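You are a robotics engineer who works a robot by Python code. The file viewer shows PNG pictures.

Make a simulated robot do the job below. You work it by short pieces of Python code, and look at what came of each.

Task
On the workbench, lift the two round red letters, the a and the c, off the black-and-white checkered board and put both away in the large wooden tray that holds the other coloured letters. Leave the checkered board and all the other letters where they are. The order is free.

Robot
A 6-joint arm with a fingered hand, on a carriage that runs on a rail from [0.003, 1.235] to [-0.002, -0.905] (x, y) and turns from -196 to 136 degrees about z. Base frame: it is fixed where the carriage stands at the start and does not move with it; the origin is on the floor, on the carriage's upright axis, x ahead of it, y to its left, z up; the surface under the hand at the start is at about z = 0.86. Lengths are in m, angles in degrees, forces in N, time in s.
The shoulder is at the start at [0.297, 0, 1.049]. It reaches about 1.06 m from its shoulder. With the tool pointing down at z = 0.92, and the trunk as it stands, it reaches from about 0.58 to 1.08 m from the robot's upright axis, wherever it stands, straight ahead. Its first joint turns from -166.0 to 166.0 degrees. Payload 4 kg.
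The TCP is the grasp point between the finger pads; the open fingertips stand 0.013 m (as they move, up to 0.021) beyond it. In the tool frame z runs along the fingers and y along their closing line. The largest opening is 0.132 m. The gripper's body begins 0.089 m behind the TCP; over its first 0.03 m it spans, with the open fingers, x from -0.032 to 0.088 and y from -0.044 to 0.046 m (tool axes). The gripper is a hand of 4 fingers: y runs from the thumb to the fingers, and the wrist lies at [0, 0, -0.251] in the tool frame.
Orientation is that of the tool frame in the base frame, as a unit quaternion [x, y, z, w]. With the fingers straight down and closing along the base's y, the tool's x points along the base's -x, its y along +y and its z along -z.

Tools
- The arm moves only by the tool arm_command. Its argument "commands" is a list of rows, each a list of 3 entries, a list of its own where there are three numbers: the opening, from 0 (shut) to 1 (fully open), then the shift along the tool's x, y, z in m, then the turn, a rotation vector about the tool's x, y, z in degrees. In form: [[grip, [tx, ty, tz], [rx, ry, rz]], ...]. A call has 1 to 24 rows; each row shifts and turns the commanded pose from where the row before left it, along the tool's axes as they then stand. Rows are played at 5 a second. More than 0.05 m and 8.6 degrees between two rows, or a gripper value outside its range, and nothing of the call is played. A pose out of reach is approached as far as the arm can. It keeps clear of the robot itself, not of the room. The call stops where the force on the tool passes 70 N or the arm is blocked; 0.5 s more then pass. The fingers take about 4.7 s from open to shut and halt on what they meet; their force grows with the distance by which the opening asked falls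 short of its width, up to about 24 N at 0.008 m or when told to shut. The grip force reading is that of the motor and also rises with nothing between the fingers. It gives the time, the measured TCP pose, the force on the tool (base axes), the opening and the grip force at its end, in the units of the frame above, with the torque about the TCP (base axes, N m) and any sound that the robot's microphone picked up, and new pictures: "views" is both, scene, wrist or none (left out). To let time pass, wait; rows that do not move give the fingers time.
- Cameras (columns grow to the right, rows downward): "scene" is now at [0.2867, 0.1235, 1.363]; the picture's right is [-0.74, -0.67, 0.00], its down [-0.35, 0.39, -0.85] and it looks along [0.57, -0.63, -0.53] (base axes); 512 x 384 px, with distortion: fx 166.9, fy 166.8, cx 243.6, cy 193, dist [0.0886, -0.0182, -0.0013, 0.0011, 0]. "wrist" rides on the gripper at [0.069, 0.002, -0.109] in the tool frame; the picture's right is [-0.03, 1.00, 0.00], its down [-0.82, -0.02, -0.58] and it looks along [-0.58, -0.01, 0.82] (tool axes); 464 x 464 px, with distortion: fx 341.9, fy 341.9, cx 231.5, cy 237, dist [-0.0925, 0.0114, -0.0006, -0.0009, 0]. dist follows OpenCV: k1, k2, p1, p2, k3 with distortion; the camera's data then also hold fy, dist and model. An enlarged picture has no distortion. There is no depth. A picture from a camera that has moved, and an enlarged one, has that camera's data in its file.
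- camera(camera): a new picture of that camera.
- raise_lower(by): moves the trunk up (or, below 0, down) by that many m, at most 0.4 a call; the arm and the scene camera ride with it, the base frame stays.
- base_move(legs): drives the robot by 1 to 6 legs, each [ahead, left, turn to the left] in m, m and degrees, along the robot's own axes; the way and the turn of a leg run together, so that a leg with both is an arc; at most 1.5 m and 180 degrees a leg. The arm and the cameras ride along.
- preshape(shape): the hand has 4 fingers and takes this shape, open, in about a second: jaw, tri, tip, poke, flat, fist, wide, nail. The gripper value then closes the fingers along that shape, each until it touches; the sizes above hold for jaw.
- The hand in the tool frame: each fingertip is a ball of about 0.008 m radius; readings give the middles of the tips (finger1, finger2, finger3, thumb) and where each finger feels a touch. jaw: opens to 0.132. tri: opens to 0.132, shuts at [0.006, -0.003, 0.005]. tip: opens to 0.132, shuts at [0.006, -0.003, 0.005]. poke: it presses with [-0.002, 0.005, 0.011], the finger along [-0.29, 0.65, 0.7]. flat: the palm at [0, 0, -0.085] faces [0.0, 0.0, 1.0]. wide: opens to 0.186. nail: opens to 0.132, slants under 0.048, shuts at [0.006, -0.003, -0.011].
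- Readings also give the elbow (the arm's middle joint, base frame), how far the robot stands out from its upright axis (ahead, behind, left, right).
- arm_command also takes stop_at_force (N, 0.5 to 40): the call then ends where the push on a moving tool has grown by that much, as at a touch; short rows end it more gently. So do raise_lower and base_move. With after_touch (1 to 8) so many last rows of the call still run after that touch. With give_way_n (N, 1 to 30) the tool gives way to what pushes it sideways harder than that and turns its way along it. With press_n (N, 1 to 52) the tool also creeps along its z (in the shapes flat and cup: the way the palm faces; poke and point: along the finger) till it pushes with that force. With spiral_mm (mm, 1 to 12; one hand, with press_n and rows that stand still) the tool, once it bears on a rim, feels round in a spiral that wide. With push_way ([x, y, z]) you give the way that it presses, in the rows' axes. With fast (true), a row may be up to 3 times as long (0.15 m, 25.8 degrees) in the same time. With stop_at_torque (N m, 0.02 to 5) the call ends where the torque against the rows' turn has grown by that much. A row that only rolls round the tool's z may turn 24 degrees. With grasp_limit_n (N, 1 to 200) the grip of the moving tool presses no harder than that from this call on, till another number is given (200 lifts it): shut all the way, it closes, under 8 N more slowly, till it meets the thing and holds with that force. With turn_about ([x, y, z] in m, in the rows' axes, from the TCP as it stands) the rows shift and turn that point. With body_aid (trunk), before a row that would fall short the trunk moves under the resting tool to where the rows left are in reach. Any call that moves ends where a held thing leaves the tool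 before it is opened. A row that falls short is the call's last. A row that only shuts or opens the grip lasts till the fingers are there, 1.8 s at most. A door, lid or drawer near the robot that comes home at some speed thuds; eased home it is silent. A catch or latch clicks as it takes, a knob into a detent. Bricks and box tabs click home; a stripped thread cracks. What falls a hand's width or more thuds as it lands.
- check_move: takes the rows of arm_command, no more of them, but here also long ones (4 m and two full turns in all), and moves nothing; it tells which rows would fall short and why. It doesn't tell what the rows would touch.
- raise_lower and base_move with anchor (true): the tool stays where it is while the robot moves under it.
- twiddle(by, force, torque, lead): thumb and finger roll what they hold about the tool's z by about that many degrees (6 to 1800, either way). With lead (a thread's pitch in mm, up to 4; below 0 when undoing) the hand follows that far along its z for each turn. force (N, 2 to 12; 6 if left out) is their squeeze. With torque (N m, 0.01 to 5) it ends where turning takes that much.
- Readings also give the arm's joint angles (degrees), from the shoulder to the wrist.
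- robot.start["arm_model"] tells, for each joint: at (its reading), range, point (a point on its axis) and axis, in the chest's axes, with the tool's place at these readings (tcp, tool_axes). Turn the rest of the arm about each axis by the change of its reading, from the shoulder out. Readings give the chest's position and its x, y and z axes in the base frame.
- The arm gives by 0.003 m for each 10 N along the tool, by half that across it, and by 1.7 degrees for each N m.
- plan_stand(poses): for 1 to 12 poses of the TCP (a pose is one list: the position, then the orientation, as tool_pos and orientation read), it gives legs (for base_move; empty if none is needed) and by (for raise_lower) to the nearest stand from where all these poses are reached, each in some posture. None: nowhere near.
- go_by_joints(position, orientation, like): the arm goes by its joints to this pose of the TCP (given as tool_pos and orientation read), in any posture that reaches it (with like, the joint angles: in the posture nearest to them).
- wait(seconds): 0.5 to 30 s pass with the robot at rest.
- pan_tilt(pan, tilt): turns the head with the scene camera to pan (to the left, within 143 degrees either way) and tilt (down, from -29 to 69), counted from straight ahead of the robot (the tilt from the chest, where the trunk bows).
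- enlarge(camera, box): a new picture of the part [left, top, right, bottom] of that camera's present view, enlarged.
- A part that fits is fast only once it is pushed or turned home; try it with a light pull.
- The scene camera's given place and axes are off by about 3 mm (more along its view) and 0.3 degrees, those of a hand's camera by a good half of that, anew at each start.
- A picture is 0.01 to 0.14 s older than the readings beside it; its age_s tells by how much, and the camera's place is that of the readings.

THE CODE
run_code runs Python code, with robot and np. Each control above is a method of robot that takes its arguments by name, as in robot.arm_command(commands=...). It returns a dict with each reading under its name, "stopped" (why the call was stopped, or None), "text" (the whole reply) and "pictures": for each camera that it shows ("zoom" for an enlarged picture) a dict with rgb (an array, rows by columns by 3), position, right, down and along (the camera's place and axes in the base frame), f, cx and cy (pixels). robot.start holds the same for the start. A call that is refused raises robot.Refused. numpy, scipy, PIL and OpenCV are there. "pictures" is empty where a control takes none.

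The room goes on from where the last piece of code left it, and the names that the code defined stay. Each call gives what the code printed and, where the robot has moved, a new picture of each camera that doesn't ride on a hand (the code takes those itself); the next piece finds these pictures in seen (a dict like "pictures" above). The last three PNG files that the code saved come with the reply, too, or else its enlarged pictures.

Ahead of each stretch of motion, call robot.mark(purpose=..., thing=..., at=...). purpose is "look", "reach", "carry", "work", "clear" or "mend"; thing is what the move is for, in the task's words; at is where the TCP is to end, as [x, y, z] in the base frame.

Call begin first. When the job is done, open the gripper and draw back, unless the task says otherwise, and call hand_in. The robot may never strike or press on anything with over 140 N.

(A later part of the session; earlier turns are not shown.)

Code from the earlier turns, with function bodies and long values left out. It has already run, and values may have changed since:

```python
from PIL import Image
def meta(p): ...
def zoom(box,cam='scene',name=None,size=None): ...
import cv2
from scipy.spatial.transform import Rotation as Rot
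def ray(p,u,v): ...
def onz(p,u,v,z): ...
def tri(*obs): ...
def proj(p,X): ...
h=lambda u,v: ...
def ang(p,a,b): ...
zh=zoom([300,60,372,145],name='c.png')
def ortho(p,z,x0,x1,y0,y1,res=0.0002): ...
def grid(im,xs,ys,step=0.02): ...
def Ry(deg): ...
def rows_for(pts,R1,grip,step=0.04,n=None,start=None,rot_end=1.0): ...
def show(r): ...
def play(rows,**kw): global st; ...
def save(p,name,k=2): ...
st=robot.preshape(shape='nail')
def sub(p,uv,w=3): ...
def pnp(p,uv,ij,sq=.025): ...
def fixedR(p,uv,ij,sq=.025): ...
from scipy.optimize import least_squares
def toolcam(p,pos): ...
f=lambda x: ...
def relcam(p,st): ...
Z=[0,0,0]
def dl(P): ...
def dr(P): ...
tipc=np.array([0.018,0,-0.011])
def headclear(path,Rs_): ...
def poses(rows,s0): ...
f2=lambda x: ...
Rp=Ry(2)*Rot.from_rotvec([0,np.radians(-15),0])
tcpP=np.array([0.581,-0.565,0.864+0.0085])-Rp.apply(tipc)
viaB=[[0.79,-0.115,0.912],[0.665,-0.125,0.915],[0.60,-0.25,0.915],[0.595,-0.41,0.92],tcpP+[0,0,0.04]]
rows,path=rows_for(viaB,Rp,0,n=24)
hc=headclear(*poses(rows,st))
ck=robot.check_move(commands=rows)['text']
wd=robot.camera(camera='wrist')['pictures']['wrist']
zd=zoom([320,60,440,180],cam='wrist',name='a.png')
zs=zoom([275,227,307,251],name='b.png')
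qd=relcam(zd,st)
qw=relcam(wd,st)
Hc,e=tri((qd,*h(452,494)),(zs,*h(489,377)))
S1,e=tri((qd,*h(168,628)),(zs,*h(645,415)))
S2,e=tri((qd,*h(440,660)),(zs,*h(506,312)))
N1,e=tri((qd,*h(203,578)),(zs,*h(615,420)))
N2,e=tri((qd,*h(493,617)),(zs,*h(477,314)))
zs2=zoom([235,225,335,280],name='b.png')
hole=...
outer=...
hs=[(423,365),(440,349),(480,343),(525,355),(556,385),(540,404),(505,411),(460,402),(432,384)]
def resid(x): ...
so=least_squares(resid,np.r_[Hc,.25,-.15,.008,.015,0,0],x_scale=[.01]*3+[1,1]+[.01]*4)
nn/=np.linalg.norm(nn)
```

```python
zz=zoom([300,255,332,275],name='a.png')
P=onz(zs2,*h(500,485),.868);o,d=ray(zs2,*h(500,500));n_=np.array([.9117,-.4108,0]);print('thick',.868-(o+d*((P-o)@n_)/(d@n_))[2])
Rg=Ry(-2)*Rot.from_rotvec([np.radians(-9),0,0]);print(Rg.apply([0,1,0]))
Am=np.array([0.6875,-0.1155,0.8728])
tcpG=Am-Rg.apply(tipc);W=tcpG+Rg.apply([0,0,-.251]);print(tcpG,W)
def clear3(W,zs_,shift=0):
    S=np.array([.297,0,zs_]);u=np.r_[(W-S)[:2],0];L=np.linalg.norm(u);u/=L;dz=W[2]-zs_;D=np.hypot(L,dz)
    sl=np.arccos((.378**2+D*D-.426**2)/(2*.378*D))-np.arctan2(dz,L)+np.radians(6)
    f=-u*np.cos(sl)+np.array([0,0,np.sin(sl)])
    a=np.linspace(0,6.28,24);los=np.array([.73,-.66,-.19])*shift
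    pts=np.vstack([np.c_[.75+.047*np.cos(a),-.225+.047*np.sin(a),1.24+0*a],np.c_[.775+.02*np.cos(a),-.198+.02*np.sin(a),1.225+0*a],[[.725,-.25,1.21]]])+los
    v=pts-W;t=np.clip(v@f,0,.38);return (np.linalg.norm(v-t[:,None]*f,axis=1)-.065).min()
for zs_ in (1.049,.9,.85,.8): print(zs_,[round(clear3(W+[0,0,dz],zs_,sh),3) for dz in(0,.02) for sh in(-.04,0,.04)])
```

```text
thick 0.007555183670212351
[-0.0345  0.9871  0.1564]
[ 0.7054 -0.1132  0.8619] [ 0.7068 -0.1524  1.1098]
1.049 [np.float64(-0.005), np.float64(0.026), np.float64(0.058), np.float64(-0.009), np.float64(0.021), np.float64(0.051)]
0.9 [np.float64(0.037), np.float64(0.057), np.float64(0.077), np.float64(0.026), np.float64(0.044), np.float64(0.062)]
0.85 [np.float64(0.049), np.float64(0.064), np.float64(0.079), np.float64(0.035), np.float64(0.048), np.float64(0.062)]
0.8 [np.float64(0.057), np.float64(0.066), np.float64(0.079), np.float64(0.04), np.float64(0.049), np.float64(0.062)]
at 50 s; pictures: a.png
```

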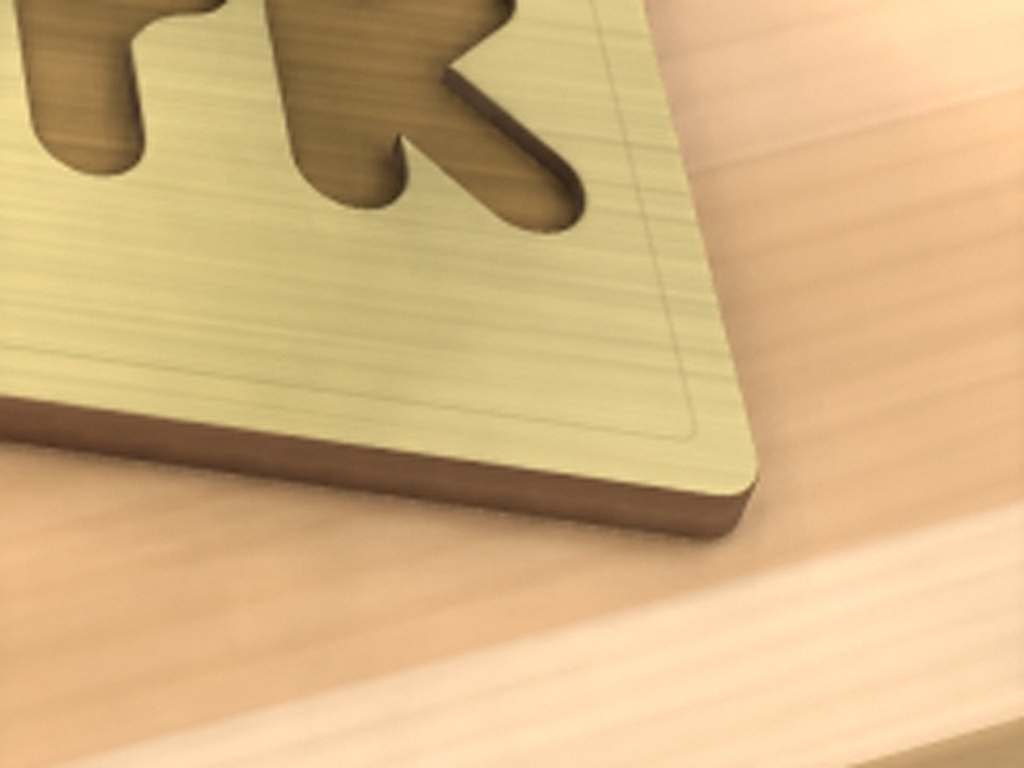

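```python
robot.mark(purpose='mend',thing='red letter a',at=tcpG.tolist())
st=robot.raise_lower(by=-0.17,anchor=True);show(st);print(st['chest position'])
sc3=robot.camera(camera='scene')['pictures']['scene'];c=proj(sc3,[.75,-.225,1.27]);print(c)
zh2=zoom([int(c[0]-50),max(0,int(c[1]-45)),int(c[0]+50),int(c[1]+45)],name='a.png')
```

```text
stopped None
time 53.3
tool_pos [0.6341, -0.1592, 0.9144]
orientation [0.504, 0.854, -0.062, 0.112]
contact_force [0.7, -0.4, -0.4]
grip_width 0.0003
grasp_force 3.5
fingertips [[0.0175, 0.0069, -0.0113], [-0.0185, 0.0059, -0.0116], [-0.0184, -0.006, -0.0111], [0.0187, -0.0064, -0.0112]]
joint angles [20.4, -12.0, 0.0, 130.7, -12.0, 50.4, -42.5]
elbow [0.2738, 0.0192, 1.3046]
[0.32, -0.0002, 0.8798]
[373.6481  30.3698]
at 53 s; pictures: scene, a.png
```

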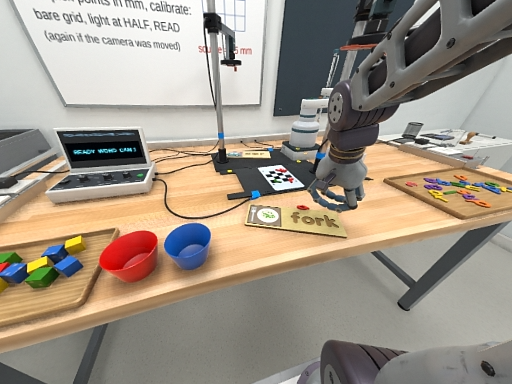

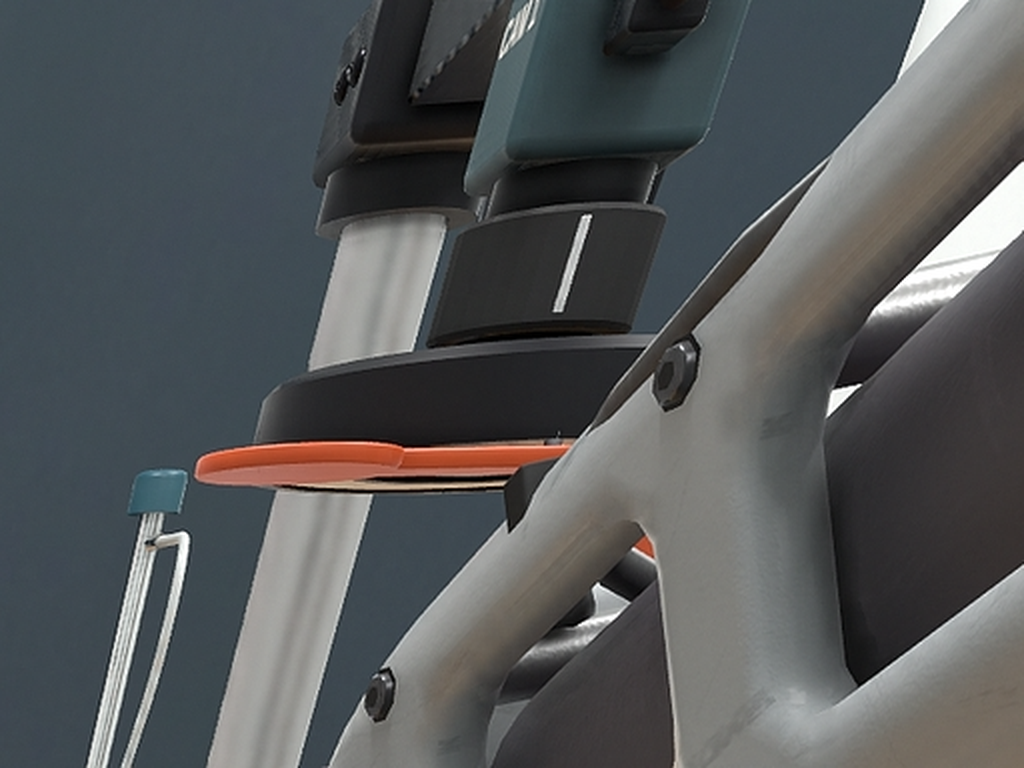

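```python
print('mark',tri((zh,*h(547,549)),(zh2,*h(558,311))))
cov,e=tri((zh,*h(376,647)),(zh2,*h(299,460)));print('cover',cov,e)
piv,e=tri((zh,*h(538,652)),(zh2,*h(553,440)));print('pivot',piv,e)
print(st['chest axes'])
def clear4(W,S):
    u=np.r_[(W-S)[:2],0];L=np.linalg.norm(u);u/=L;dz=W[2]-S[2];D=np.hypot(L,dz)
    sl=np.arccos((.378**2+D*D-.426**2)/(2*.378*D))-np.arctan2(dz,L)+np.radians(6)
    f=-u*np.cos(sl)+np.array([0,0,np.sin(sl)]);a=np.linspace(0,6.28,24)
    rc=piv+np.array([.73,-.66,0])*.04;kn=piv+(piv-cov)*.4
    pts=np.vstack([np.c_[rc[0]+.047*np.cos(a),rc[1]+.047*np.sin(a),piv[2]+0*a],np.c_[cov[0]+.02*np.cos(a),cov[1]+.02*np.sin(a),cov[2]-.003+0*a],[kn-[0,0,.022]]])
    v=pts-W;t=np.clip(v@f,0,.38);return (np.linalg.norm(v-t[:,None]*f,axis=1)-.065).min()
def pathclear(rows,s0=None):
    P,RR=poses(rows,s0 or st);return np.array([clear4(p+R_.apply([0,0,-.251]),np.array(st['chest position'])) for p,R_ in zip(P,RR)])
Rg=Ry(-2)*Rot.from_rotvec([np.radians(-8.5),0,0]);tcpG=Am-Rg.apply(tipc)
rows,_=rows_for([tcpG+[0,0,0.022]],Rg,0.35)
pc=pathclear(rows);print(pc)
ck=robot.check_move(commands=rows)['text'];print(ck)
if ck.startswith('every') and pc.min()>.025:
    play(rows,views='wrist')
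    wg1=st['pictures']['wrist'];save(wg1,'w.png');st_g1=st
    c=proj(sc3,Am);zg1=zoom([int(c[0]-20),int(c[1]-18),int(c[0]+20),int(c[1]+12)],name='a.png')
    zg1w=zoom([170,90,290,210],cam='wrist',name='b.png')
```

```text
mark (array([ 0.7297, -0.214 ,  1.2665]), [0.0004, 0.0004])
cover [ 0.7277 -0.161   1.2421] [0.0005, 0.0005]
pivot [ 0.705  -0.1982  1.2437] [0.0002, 0.0002]
[[1.0, 0.0, 0.0], [0.0, 1.0, 0.0], [0.0, 0.0, 1.0]]
[0.0769 0.0729 0.0666 0.06   0.0535 0.0476 0.0427 0.0377 0.0325 0.029
 0.0273]
every row is in reach
fingertips at the last pose, as now bent (base frame): [[0.687, -0.109, 0.895], [0.723, -0.109, 0.895], [0.723, -0.121, 0.893], [0.687, -0.122, 0.893]]
stopped None
time 55.9
tool_pos [0.7053, -0.1123, 0.8819]
orientation [-0.017, 0.997, 0.073, 0.0]
contact_force [0.2, 0.0, 0.2]
grip_width 0.0482
grasp_force 0.0
fingertips [[0.0181, 0.0315, -0.0108], [-0.0182, 0.0309, -0.0102], [-0.018, -0.0313, -0.0111], [0.0182, -0.0315, -0.0112]]
joint angles [21.2, 4.9, 0.0, 117.6, 8.7, 61.0, -117.6]
elbow [0.3896, -0.0263, 1.2978]
at 56 s; pictures: scene, w.png, a.png, b.png
```

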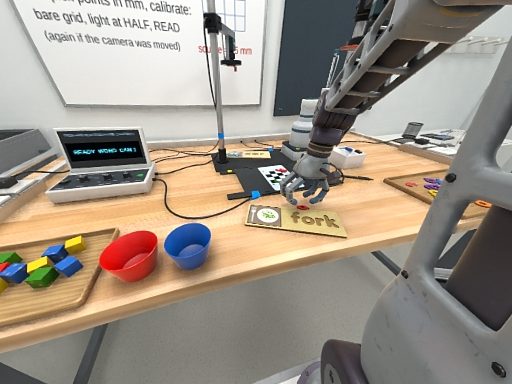

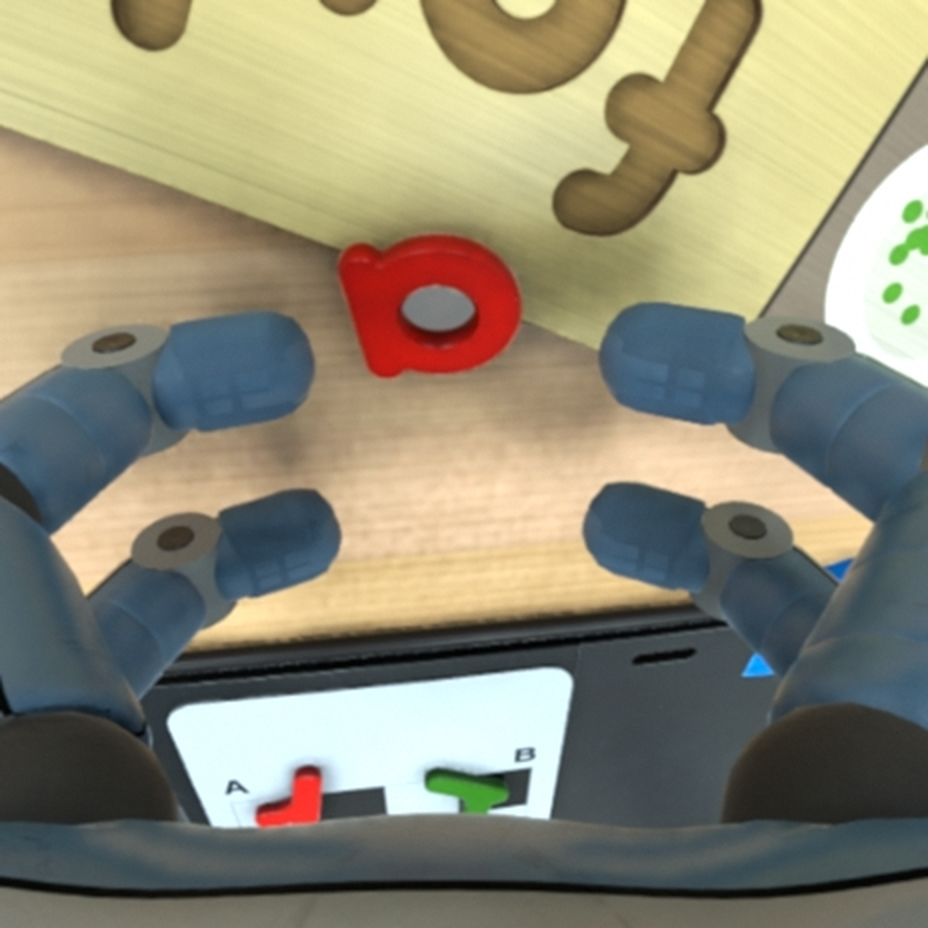

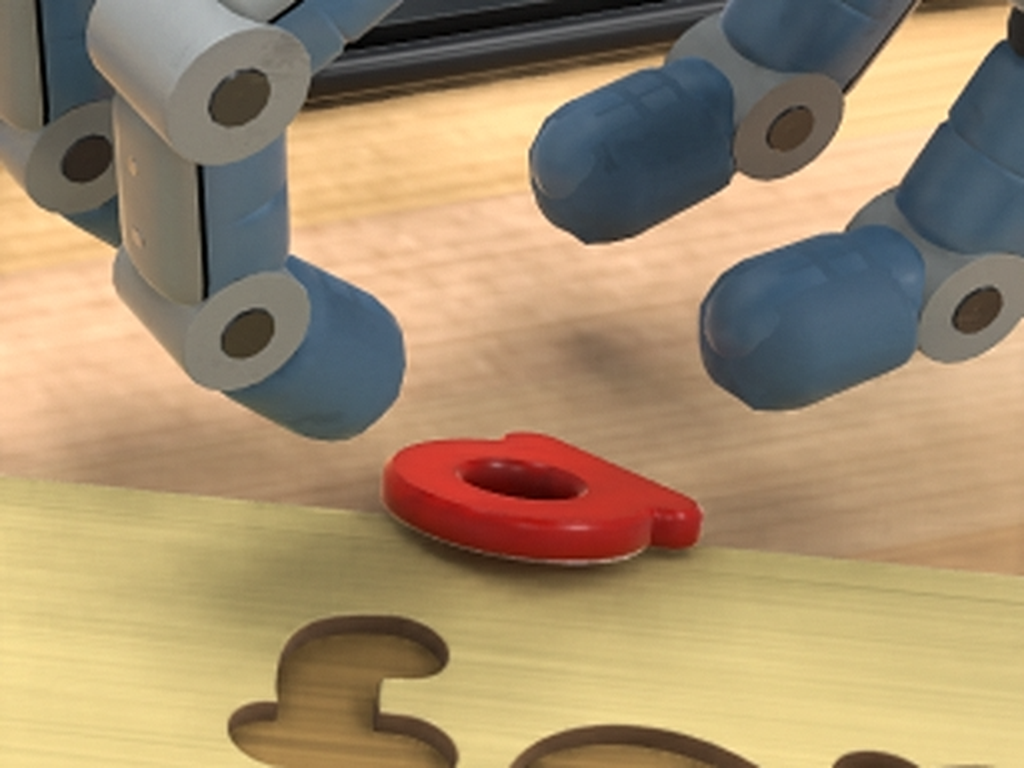

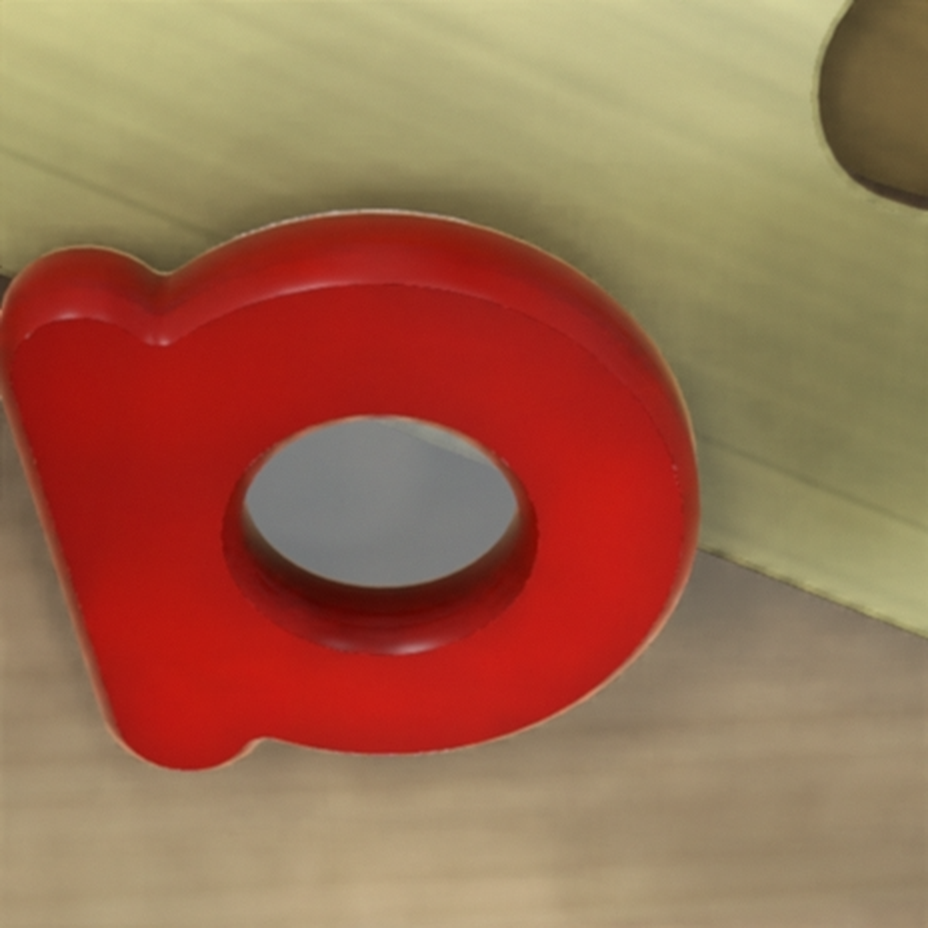

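```python
T=np.array(st['tool_pos']);Rt=Rot.from_quat(st['orientation'])
qg=relcam(zg1w,st);qw=relcam(wg1,st)
for a,b in [((800,333),(247,333)),((114,343),(977,310)),((175,538),(789,128)),((747,527),(87,158))]:
    X,e=tri((qw,*h(*a)),(zg1,*h(*b)));print('hub',Rt.inv().apply(X-T),e)
print('hole w+scene',tri((qg,*h(380,538)),(zg1,*h(523,479))),'w+w',tri((qg,*h(380,538)),(qd,*h(452,494))))
print('n1',tri((qg,*h(160,343)),(zg1,*h(655,513))),tri((qg,*h(160,343)),(qd,*h(203,578))))
print('n2',tri((qg,*h(260,738)),(zg1,*h(500,440))),tri((qg,*h(260,738)),(qd,*h(493,617))))
hole2=[(222,535),(245,465),(310,423),(380,414),(450,427),(510,470),(538,530),(520,595),(460,642),(390,654),(310,640),(250,595)]
out2=[(230,308),(320,287),(400,284),(500,305),(590,350),(650,415),(682,490),(672,590),(620,665),(540,720),(430,750),(330,748)]
def resid2(x):
    c=x[:3];nn=np.array([x[3],x[4],1]);nn/=np.linalg.norm(nn);out=[]
    for p,pts,rad,off in((qg,hole2,x[5],0),(qg,out2,x[6],0),(qd,hole,x[5],x[7:10]),(qd,outer,x[6],x[7:10])):
        for uv in pts:
            o,d=ray(p,*h(*uv));o=o+off;P=o+d*((c-o)@nn)/(d@nn);out.append(np.linalg.norm(P-c)-rad)
    return np.r_[out,(x[5]+x[6]-.0228)*1,x[7:10]*.1]
so=least_squares(resid2,np.r_[Hc,.3,-.13,.008,.015,0,0,0],x_scale=[.01]*3+[1,1]+[.01]*5);print(so.x,np.abs(so.fun).max())
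Cc=so.x[:3];nn=np.r_[so.x[3:5],1];nn/=np.linalg.norm(nn)
def onpl(uv): o,d=ray(qg,*h(*uv));return o+d*((Cc-o)@nn)/(d@nn)
a_,b_=onpl((15,390)),onpl((108,700));print('flat',a_,b_,np.degrees(np.arctan2((b_-a_)[1],(b_-a_)[0])),Rt.inv().apply(b_-a_))
print('round',onpl((688,520)))
print('edge',onz(qg,*h(0,277),Cc[2]-.004),onz(qg,*h(927,637),Cc[2]-.004))
tips=np.array([T+Rt.apply(ft) for ft in st['fingertips']]);print(tips,(tips[0]+tips[3])/2)
```

```text
hub [ 0.0263  0.0503 -0.0216] [0.0008, 0.0008]
hub [ 0.0272 -0.0517 -0.02  ] [0.0004, 0.0004]
hub [-0.0095 -0.0512 -0.0226] [0.0007, 0.0007]
hub [-0.0108  0.0501 -0.0215] [0.0009, 0.0009]
hole w+scene (array([ 0.688 , -0.1158,  0.8726]), [0.0005, 0.0005]) w+w (array([ 0.6888, -0.1158,  0.8694]), [0.0, 0.0])
n1 (array([ 0.6771, -0.1263,  0.8739]), [0.0001, 0.0001]) (array([ 0.6774, -0.1264,  0.872 ]), [0.0002, 0.0002])
n2 (array([ 0.7013, -0.1219,  0.8675]), [0.0007, 0.0007]) (array([ 0.7014, -0.1222,  0.8655]), [0.0002, 0.0002])
[ 0.6883 -0.1158  0.8709  0.3198 -0.138   0.0078  0.015   0.0013 -0.0004
 -0.0012] 0.00031072315981150924
flat [ 0.6798 -0.1333  0.8712] [ 0.6988 -0.1302  0.8656] 9.34533471965204 [-0.0191  0.0016  0.006 ]
round [ 0.6871 -0.1007  0.8734]
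edge [ 0.6758 -0.1336  0.8669] [ 0.6972 -0.0853  0.8669]
[[ 0.6862 -0.0833  0.8971]
 [ 0.7225 -0.0826  0.8965]
 [ 0.7244 -0.1443  0.8884]
 [ 0.6882 -0.1457  0.8883]] [ 0.6872 -0.1145  0.8927]
at 56 s; pictures: none, as the robot has not moved
```

```python
Rg=Ry(-6)*Rot.from_rotvec([np.radians(-8.5),0,0])
tcp=np.array([0.6872,-0.1165,0.8755])-Rg.apply(tipc)
rows,_=rows_for([tcp],Rg,0.33,n=4)
play(rows,stop_at_force=3)
Rt=Rot.from_quat(st['orientation']);dn=Rt.inv().apply([0,0,-1]).tolist()
play([[0.33,Z,Z]]*5,press_n=2,push_way=dn,views='wrist');print(st.get('mean force'))
wg2=st['pictures']['wrist'];save(wg2,'w.png')
c=proj(sc3,Am);boxg=[int(c[0]-20),int(c[1]-18),int(c[0]+20),int(c[1]+12)];zg2=zoom(boxg,name='a.png')
```

```text
stopped None
time 57.2
tool_pos [0.7048, -0.1142, 0.866]
orientation [-0.051, 0.996, 0.074, -0.005]
contact_force [0.1, -0.8, -0.3]
grip_width 0.0426
grasp_force 0.0
fingertips [[0.0181, 0.0299, -0.0108], [-0.0182, 0.0304, -0.0109], [-0.018, -0.0302, -0.011], [0.018, -0.0301, -0.0109]]
joint angles [21.1, 6.3, 0.0, 118.7, 8.6, 59.3, -121.8]
elbow [0.4009, -0.0315, 1.2966]
stopped None
time 58.6
tool_pos [0.7052, -0.1131, 0.8629]
orientation [-0.051, 0.996, 0.074, -0.006]
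contact_force [-0.8, -0.4, 1.1]
grip_width 0.0426
grasp_force 0.0
fingertips [[0.0181, 0.0299, -0.0108], [-0.0182, 0.0304, -0.0109], [-0.018, -0.0302, -0.011], [0.018, -0.0301, -0.0109]]
joint angles [21.1, 6.6, 0.0, 119.0, 8.7, 58.8, -121.8]
elbow [0.4009, -0.0274, 1.2941]
[0.04, -0.17, -0.17]
at 59 s; pictures: scene, w.png, a.png
```

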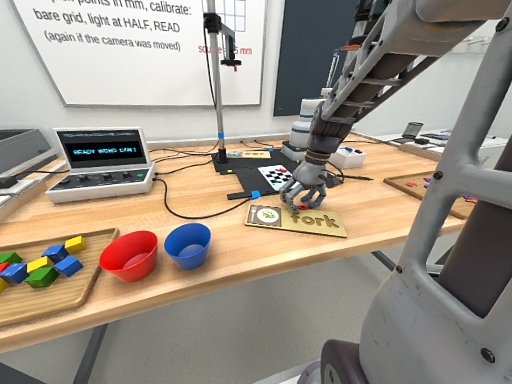

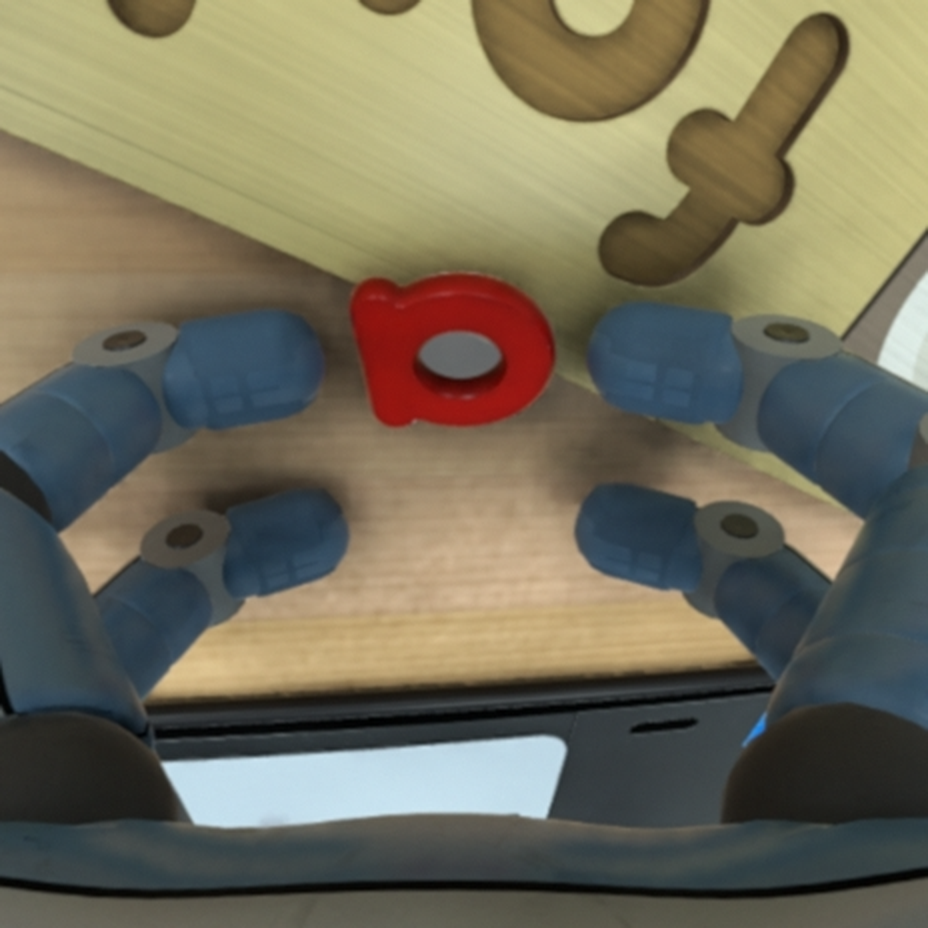

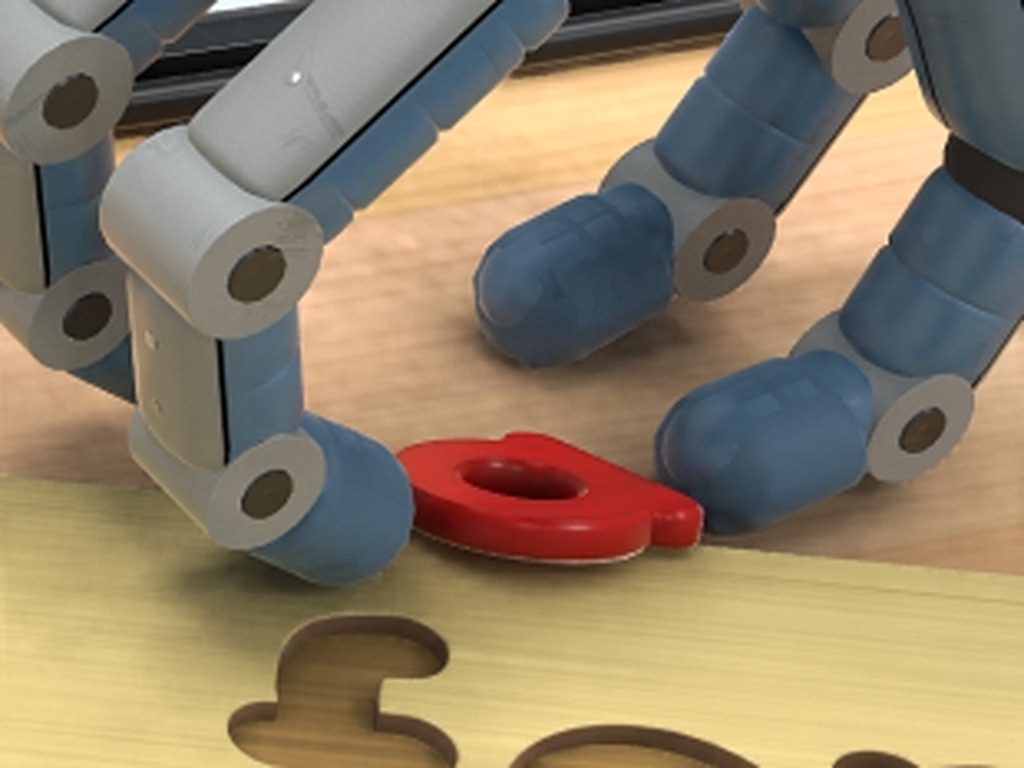

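```python
play([[0.33,Z,Z]]*4,press_n=2.5,push_way=dn,views='wrist');print(st.get('mean force'))
wg2=st['pictures']['wrist'];save(wg2,'w.png');zg2=zoom(boxg,name='a.png')
```

```text
stopped None
time 59.6
tool_pos [0.7042, -0.1149, 0.8596]
orientation [-0.051, 0.996, 0.073, -0.006]
contact_force [-0.5, -0.3, 3.0]
grip_width 0.0426
grasp_force 0.0
fingertips [[0.0181, 0.0299, -0.0108], [-0.0182, 0.0304, -0.0109], [-0.018, -0.0302, -0.011], [0.0178, -0.0299, -0.0107]]
joint angles [21.1, 6.6, 0.0, 119.1, 8.6, 58.6, -121.8]
elbow [0.4009, -0.0274, 1.2941]
touch [[0.0157, 0.0245, -0.0027], None, [-0.0181, -0.0317, -0.0028], [0.0176, -0.0314, -0.0029]]
[-0.21, 0.15, 1.23]
at 60 s; pictures: scene, w.png, a.png
```

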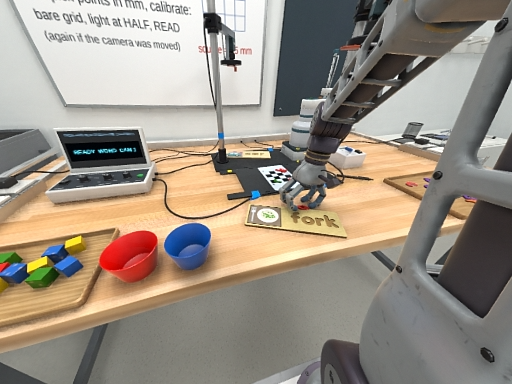

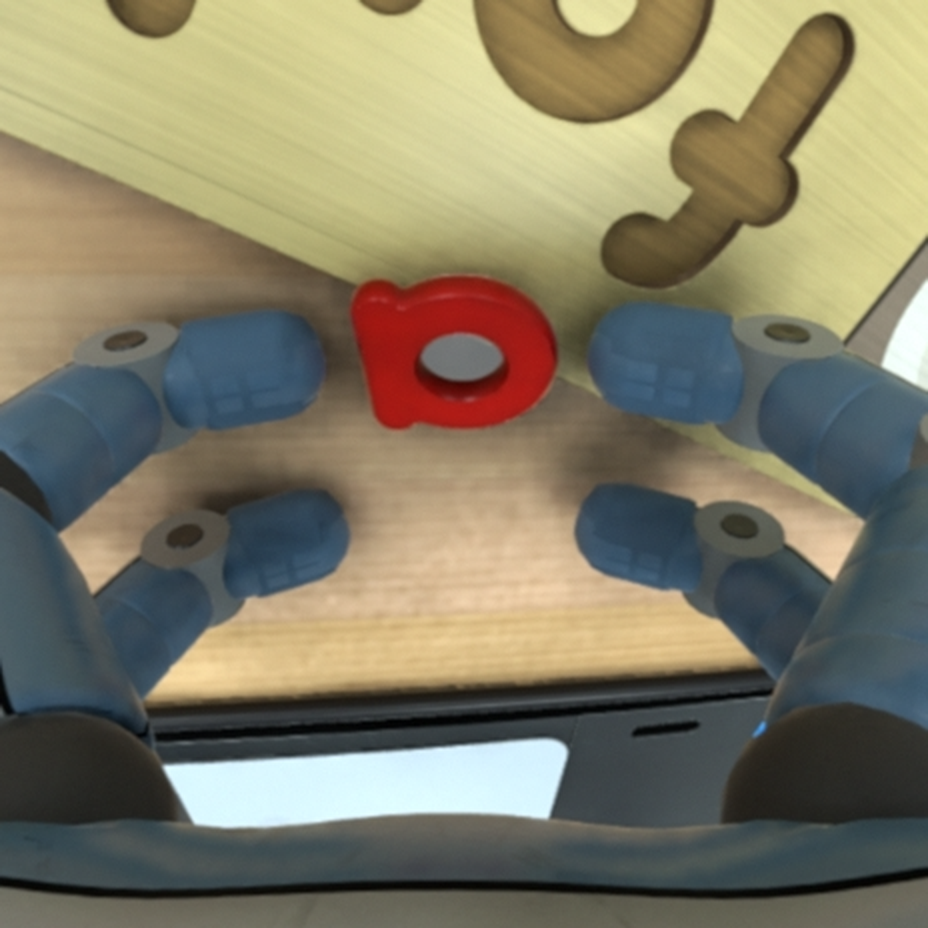

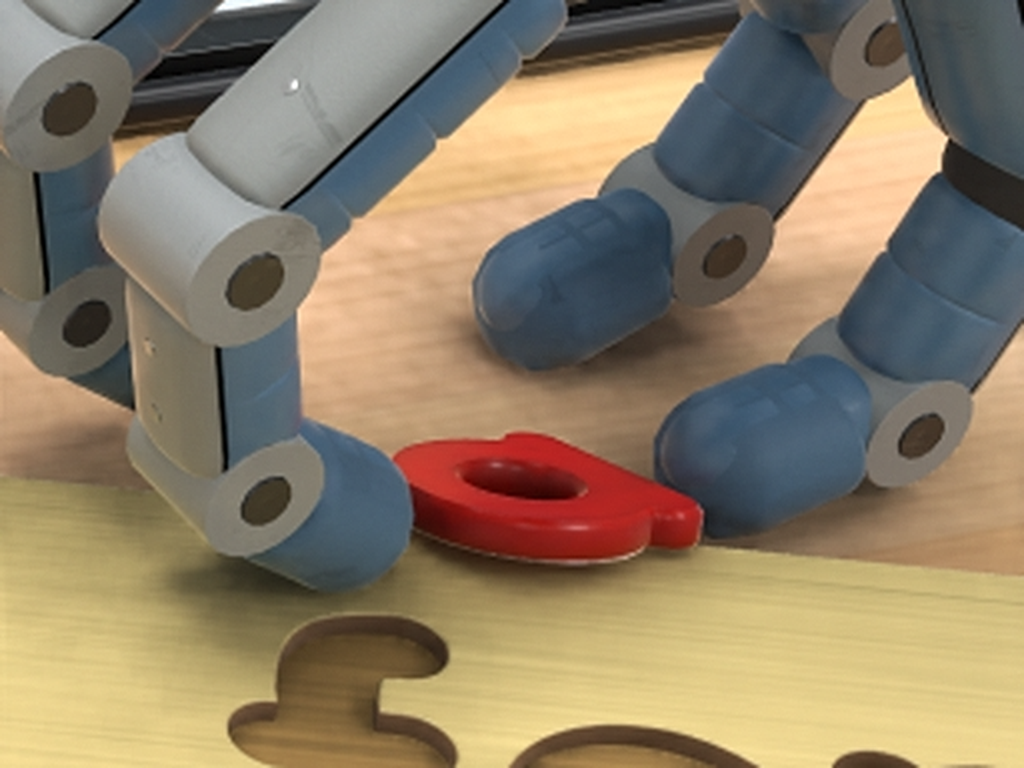

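```python
play([[0,Z,Z]]*2,press_n=2.5,push_way=dn,grasp_limit_n=6,views='wrist')
wg3=st['pictures']['wrist'];save(wg3,'w.png');zg3=zoom(boxg,name='a.png')
```

```text
stopped None
time 62.6
tool_pos [0.7042, -0.1147, 0.8594]
orientation [-0.051, 0.996, 0.074, -0.006]
contact_force [0.8, -0.5, 2.8]
grip_width 0.0138
grasp_force 5.9
fingertips [[0.0184, 0.0236, -0.0108], [-0.018, 0.005, -0.012], [-0.0178, -0.0062, -0.0121], [0.0176, -0.0205, -0.0115]]
joint angles [21.1, 6.7, 0.0, 119.0, 8.7, 58.7, -121.8]
elbow [0.4028, -0.0317, 1.2969]
touch [[0.018, 0.0182, -0.0082], None, None, [0.0172, -0.0149, -0.01]]
at 63 s; pictures: scene, w.png, a.png
```

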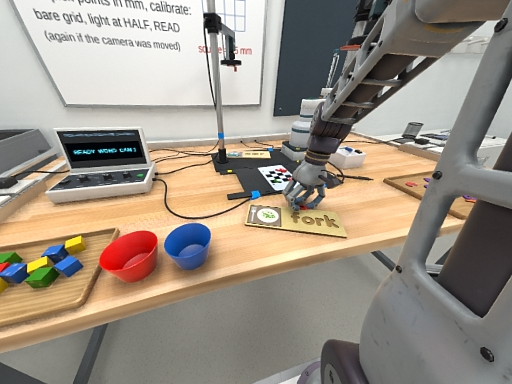

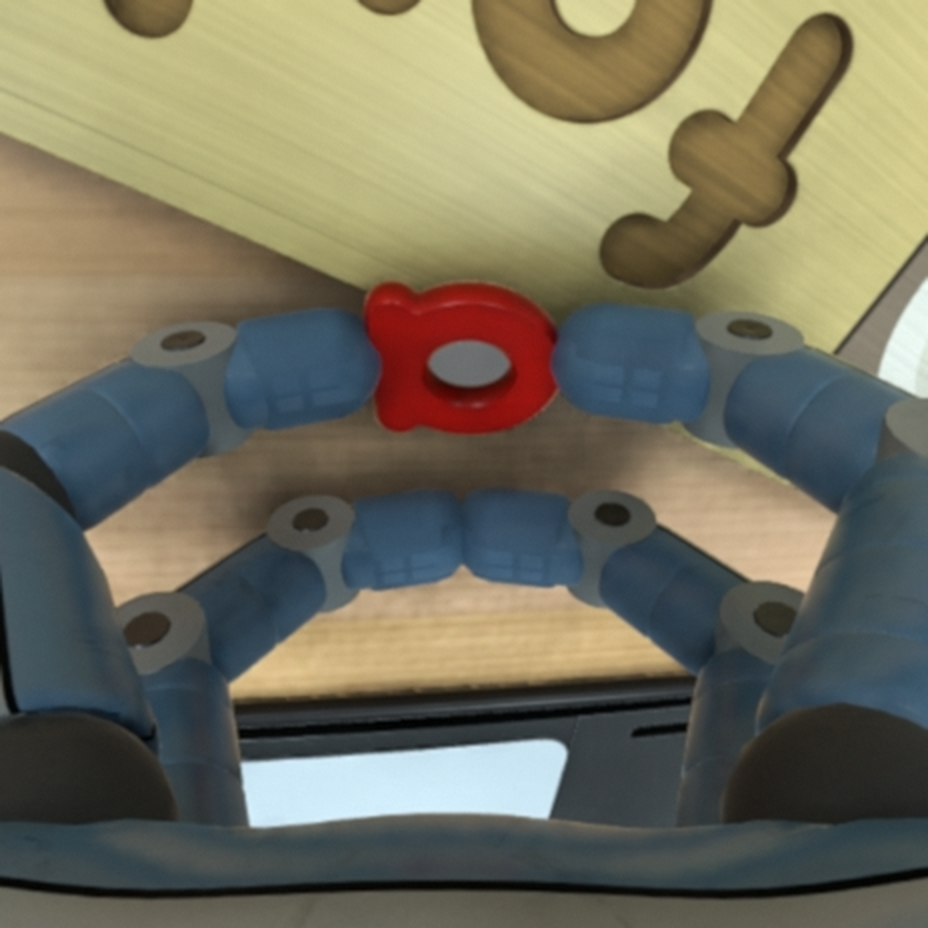

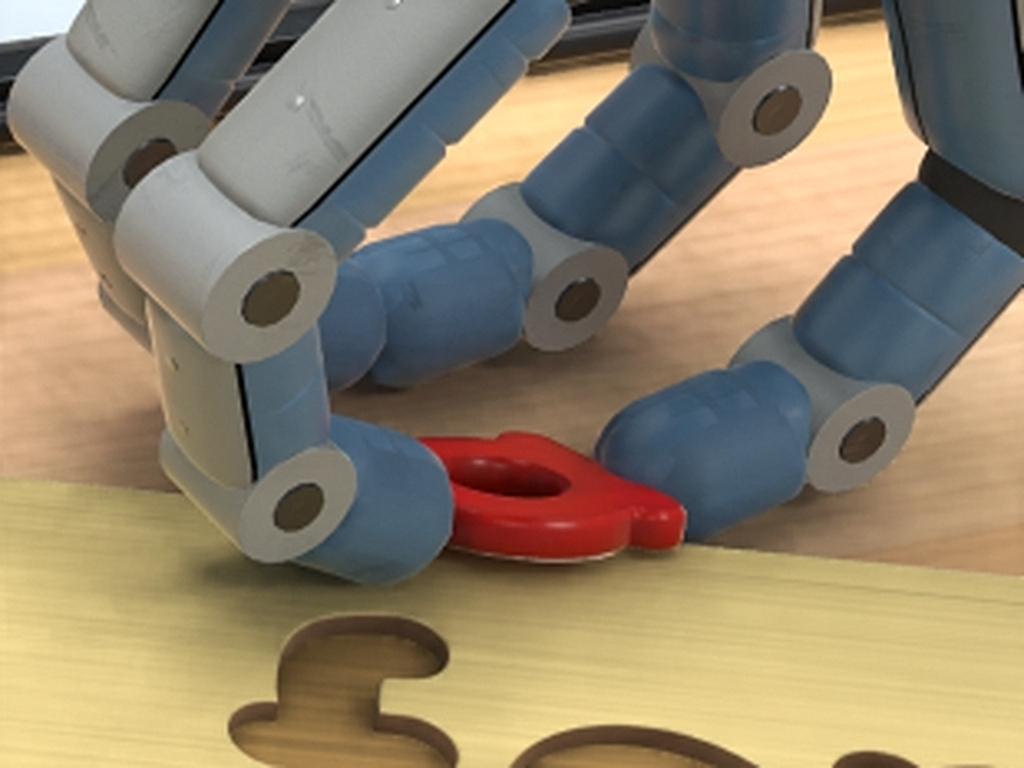

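```python
robot.mark(purpose='carry',thing='red letter a',at=tcpP.tolist())
play([[0,(-0.0075*np.array(dn)).tolist(),Z]]*3,views='wrist')
wg4=st['pictures']['wrist'];save(wg4,'w.png');zg4=zoom(boxg,name='a.png')
viaC=[[0.66,-0.17,0.892],[0.625,-0.28,0.896],[0.608,-0.42,0.902],tcpP+[0,0,0.032]]
rows,path=rows_for(viaC,Rp,0,n=22,rot_end=.6)
print(pathclear(rows),max(np.linalg.norm(r_[1]) for r_ in rows));print(robot.check_move(commands=rows)['text'])
wg5=robot.camera(camera='wrist');print(wg5.get('time'),wg5.get('touch'))
a=np.hstack([x['rgb'][125:235,170:295] for x in(wg3,wg4,wg5['pictures']['wrist'])])
Image.fromarray(a).resize((1500,440),Image.BICUBIC).save('c.png')
```

```text
stopped None
time 63.5
tool_pos [0.7038, -0.1132, 0.8826]
orientation [-0.052, 0.996, 0.074, -0.006]
contact_force [1.1, 0.5, -0.5]
grip_width 0.0134
grasp_force 6.3
fingertips [[0.0184, 0.0236, -0.0108], [-0.018, 0.005, -0.012], [-0.0178, -0.0062, -0.0121], [0.0181, -0.02, -0.01]]
joint angles [21.1, 5.1, 0.0, 117.3, 8.4, 61.9, -121.3]
elbow [0.391, -0.028, 1.2989]
touch [[0.0184, 0.0181, -0.0093], None, None, [0.0188, -0.0153, -0.0094]]
[0.0289 0.0324 0.0293 0.0311 0.038  0.0491 0.0629 0.0779 0.0902 0.1023
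 0.1145 0.1265 0.1382 0.1462 0.1541 0.1618 0.1691 0.1761 0.1827 0.1888
 0.1927 0.1945] 0.024124599220405104
every row is in reach
fingertips at the last pose, as now bent (base frame): [[0.583, -0.543, 0.904], [0.617, -0.561, 0.914], [0.616, -0.573, 0.914], [0.582, -0.586, 0.903]]
None None
at 64 s; pictures: scene, w.png, a.png, c.png
```

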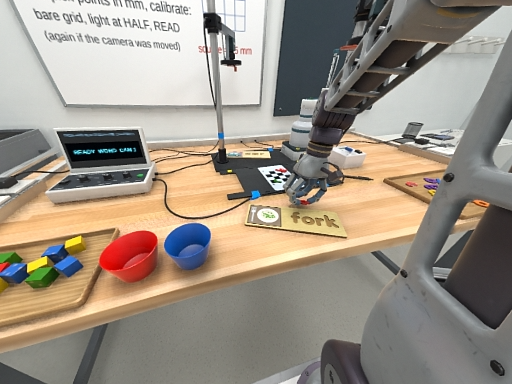

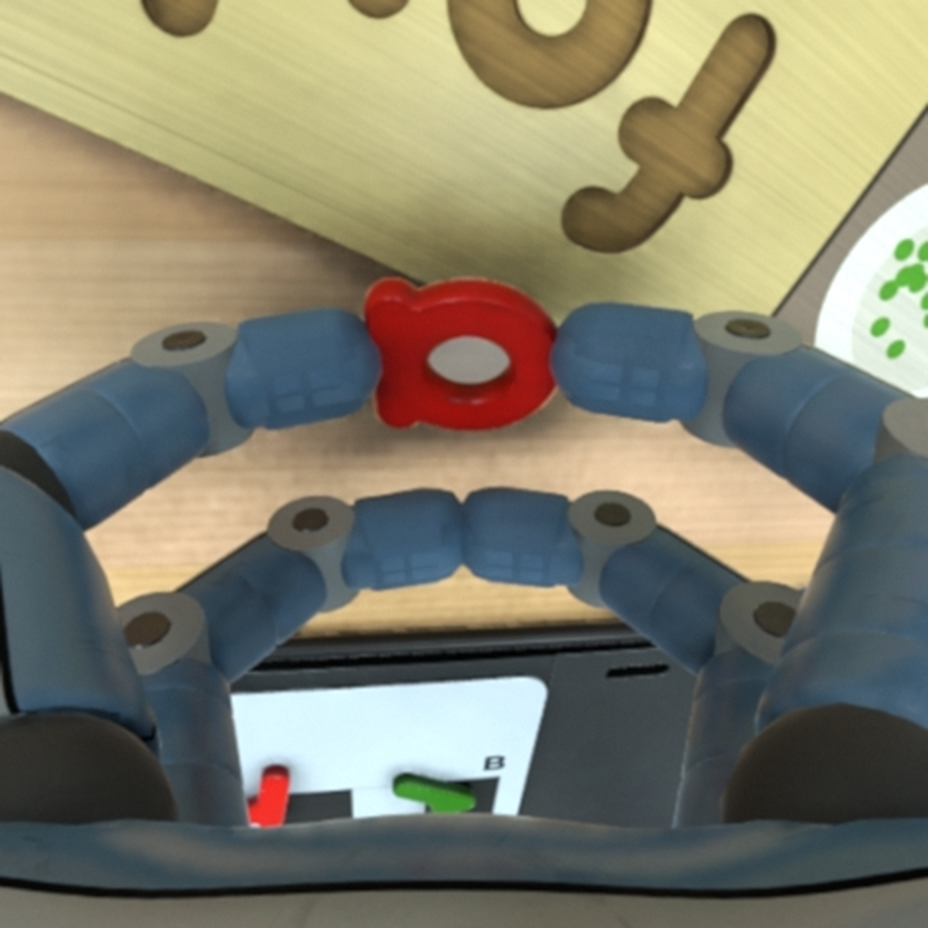

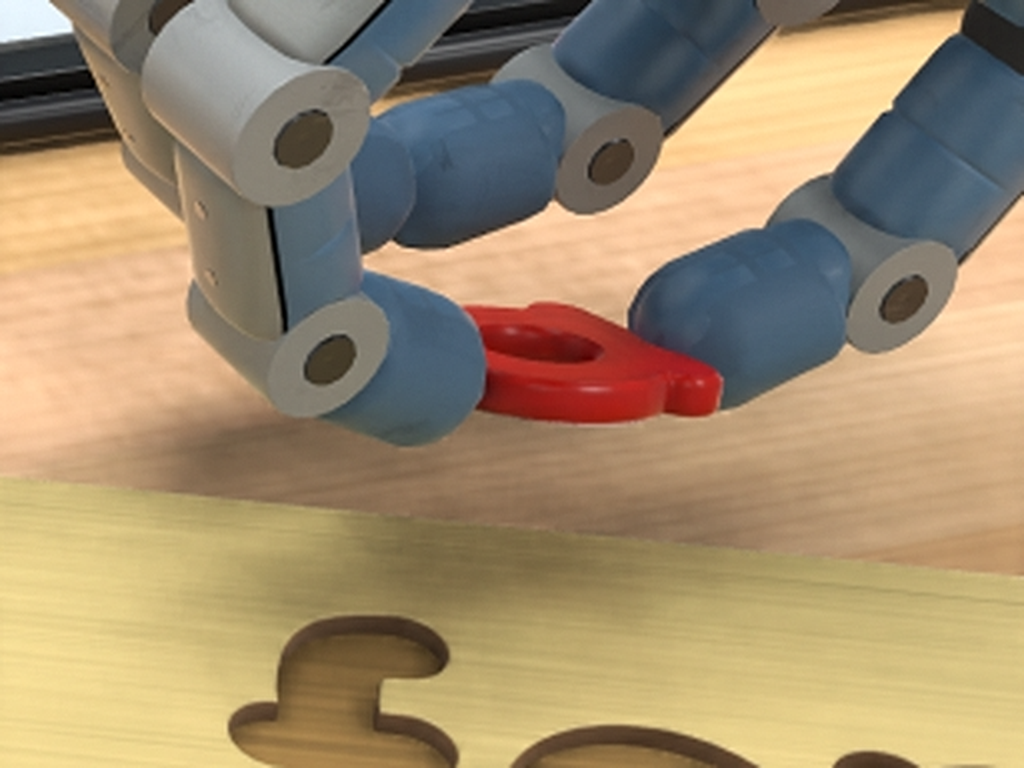

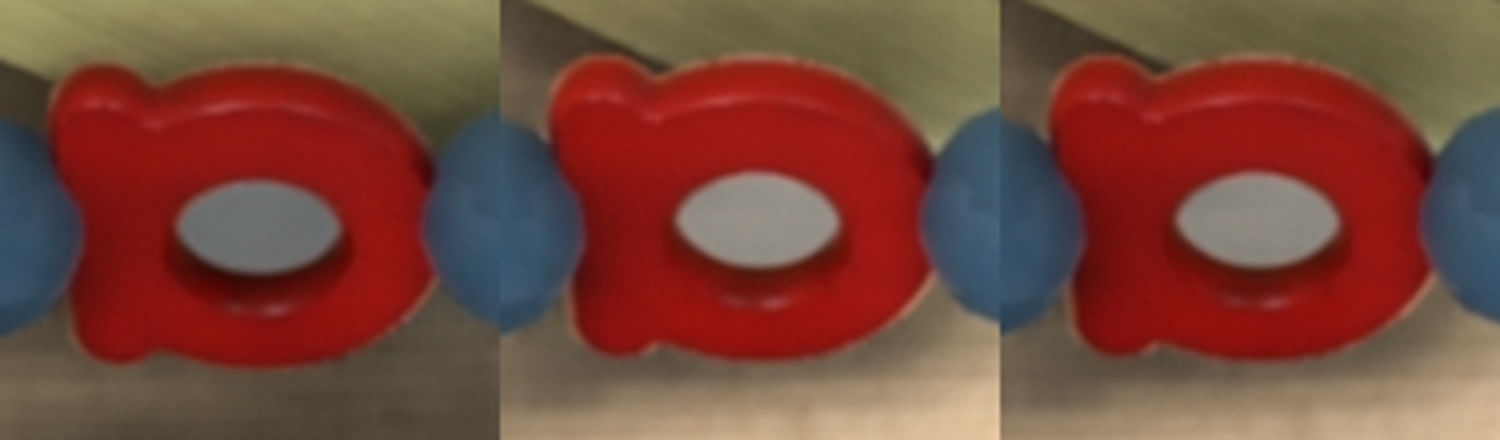

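```python
viaC=[[0.65,-0.16,0.889],[0.618,-0.28,0.895],[0.605,-0.42,0.902],tcpP+[0,0,0.03]]
rows,path=rows_for(viaC,Rp,0,n=22,rot_end=.55)
pc=pathclear(rows);print(pc.min());ck=robot.check_move(commands=rows)['text'];print(ck)
if ck.startswith('every') and pc.min()>.025:
    play(rows,views='wrist')
    wt2=st['pictures']['wrist'];save(wt2,'w.png')
    q=relcam(wt2,st);T=np.array(st['tool_pos']);Rt=Rot.from_quat(st['orientation'])
    im,xs,ys=ortho(q,.869,.5,.76,-.70,-.46,res=.0003); im=grid(im,xs,ys,.02)
    for ft,rad in [((x,y,-.008),.008) for x in(-.018,.018) for y in(-.047,-.028,.028,.047)]+[((.018,0.0015,-.007),.016)]:
        P=T+Rt.apply(ft);cv2.circle(im,(int((ys[0]-P[1])/.0003),int((xs[0]-P[0])/.0003)),int(rad/.0003),(255,255,255),2)
    Image.fromarray(im).save('a.png')
```

```text
0.030251974538055615
every row is in reach
fingertips at the last pose, as now bent (base frame): [[0.583, -0.543, 0.901], [0.617, -0.561, 0.912], [0.616, -0.573, 0.912], [0.582, -0.586, 0.9]]
stopped None
time 68.4
tool_pos [0.6035, -0.5669, 0.8958]
orientation [0.016, 0.991, 0.001, 0.13]
contact_force [-0.3, -0.8, 0.6]
grip_width 0.0132
grasp_force 6.4
fingertips [[0.0184, 0.0236, -0.0108], [-0.018, 0.005, -0.012], [-0.0178, -0.0062, -0.0121], [0.0181, -0.02, -0.01]]
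joint angles [68.9, 28.9, 0.0, 81.7, 15.4, 64.6, -163.0]
elbow [0.407, -0.2253, 1.2326]
touch [[0.0178, 0.0185, -0.0101], None, None, [0.0192, -0.0149, -0.0097]]
at 68 s; pictures: scene, w.png, a.png
```

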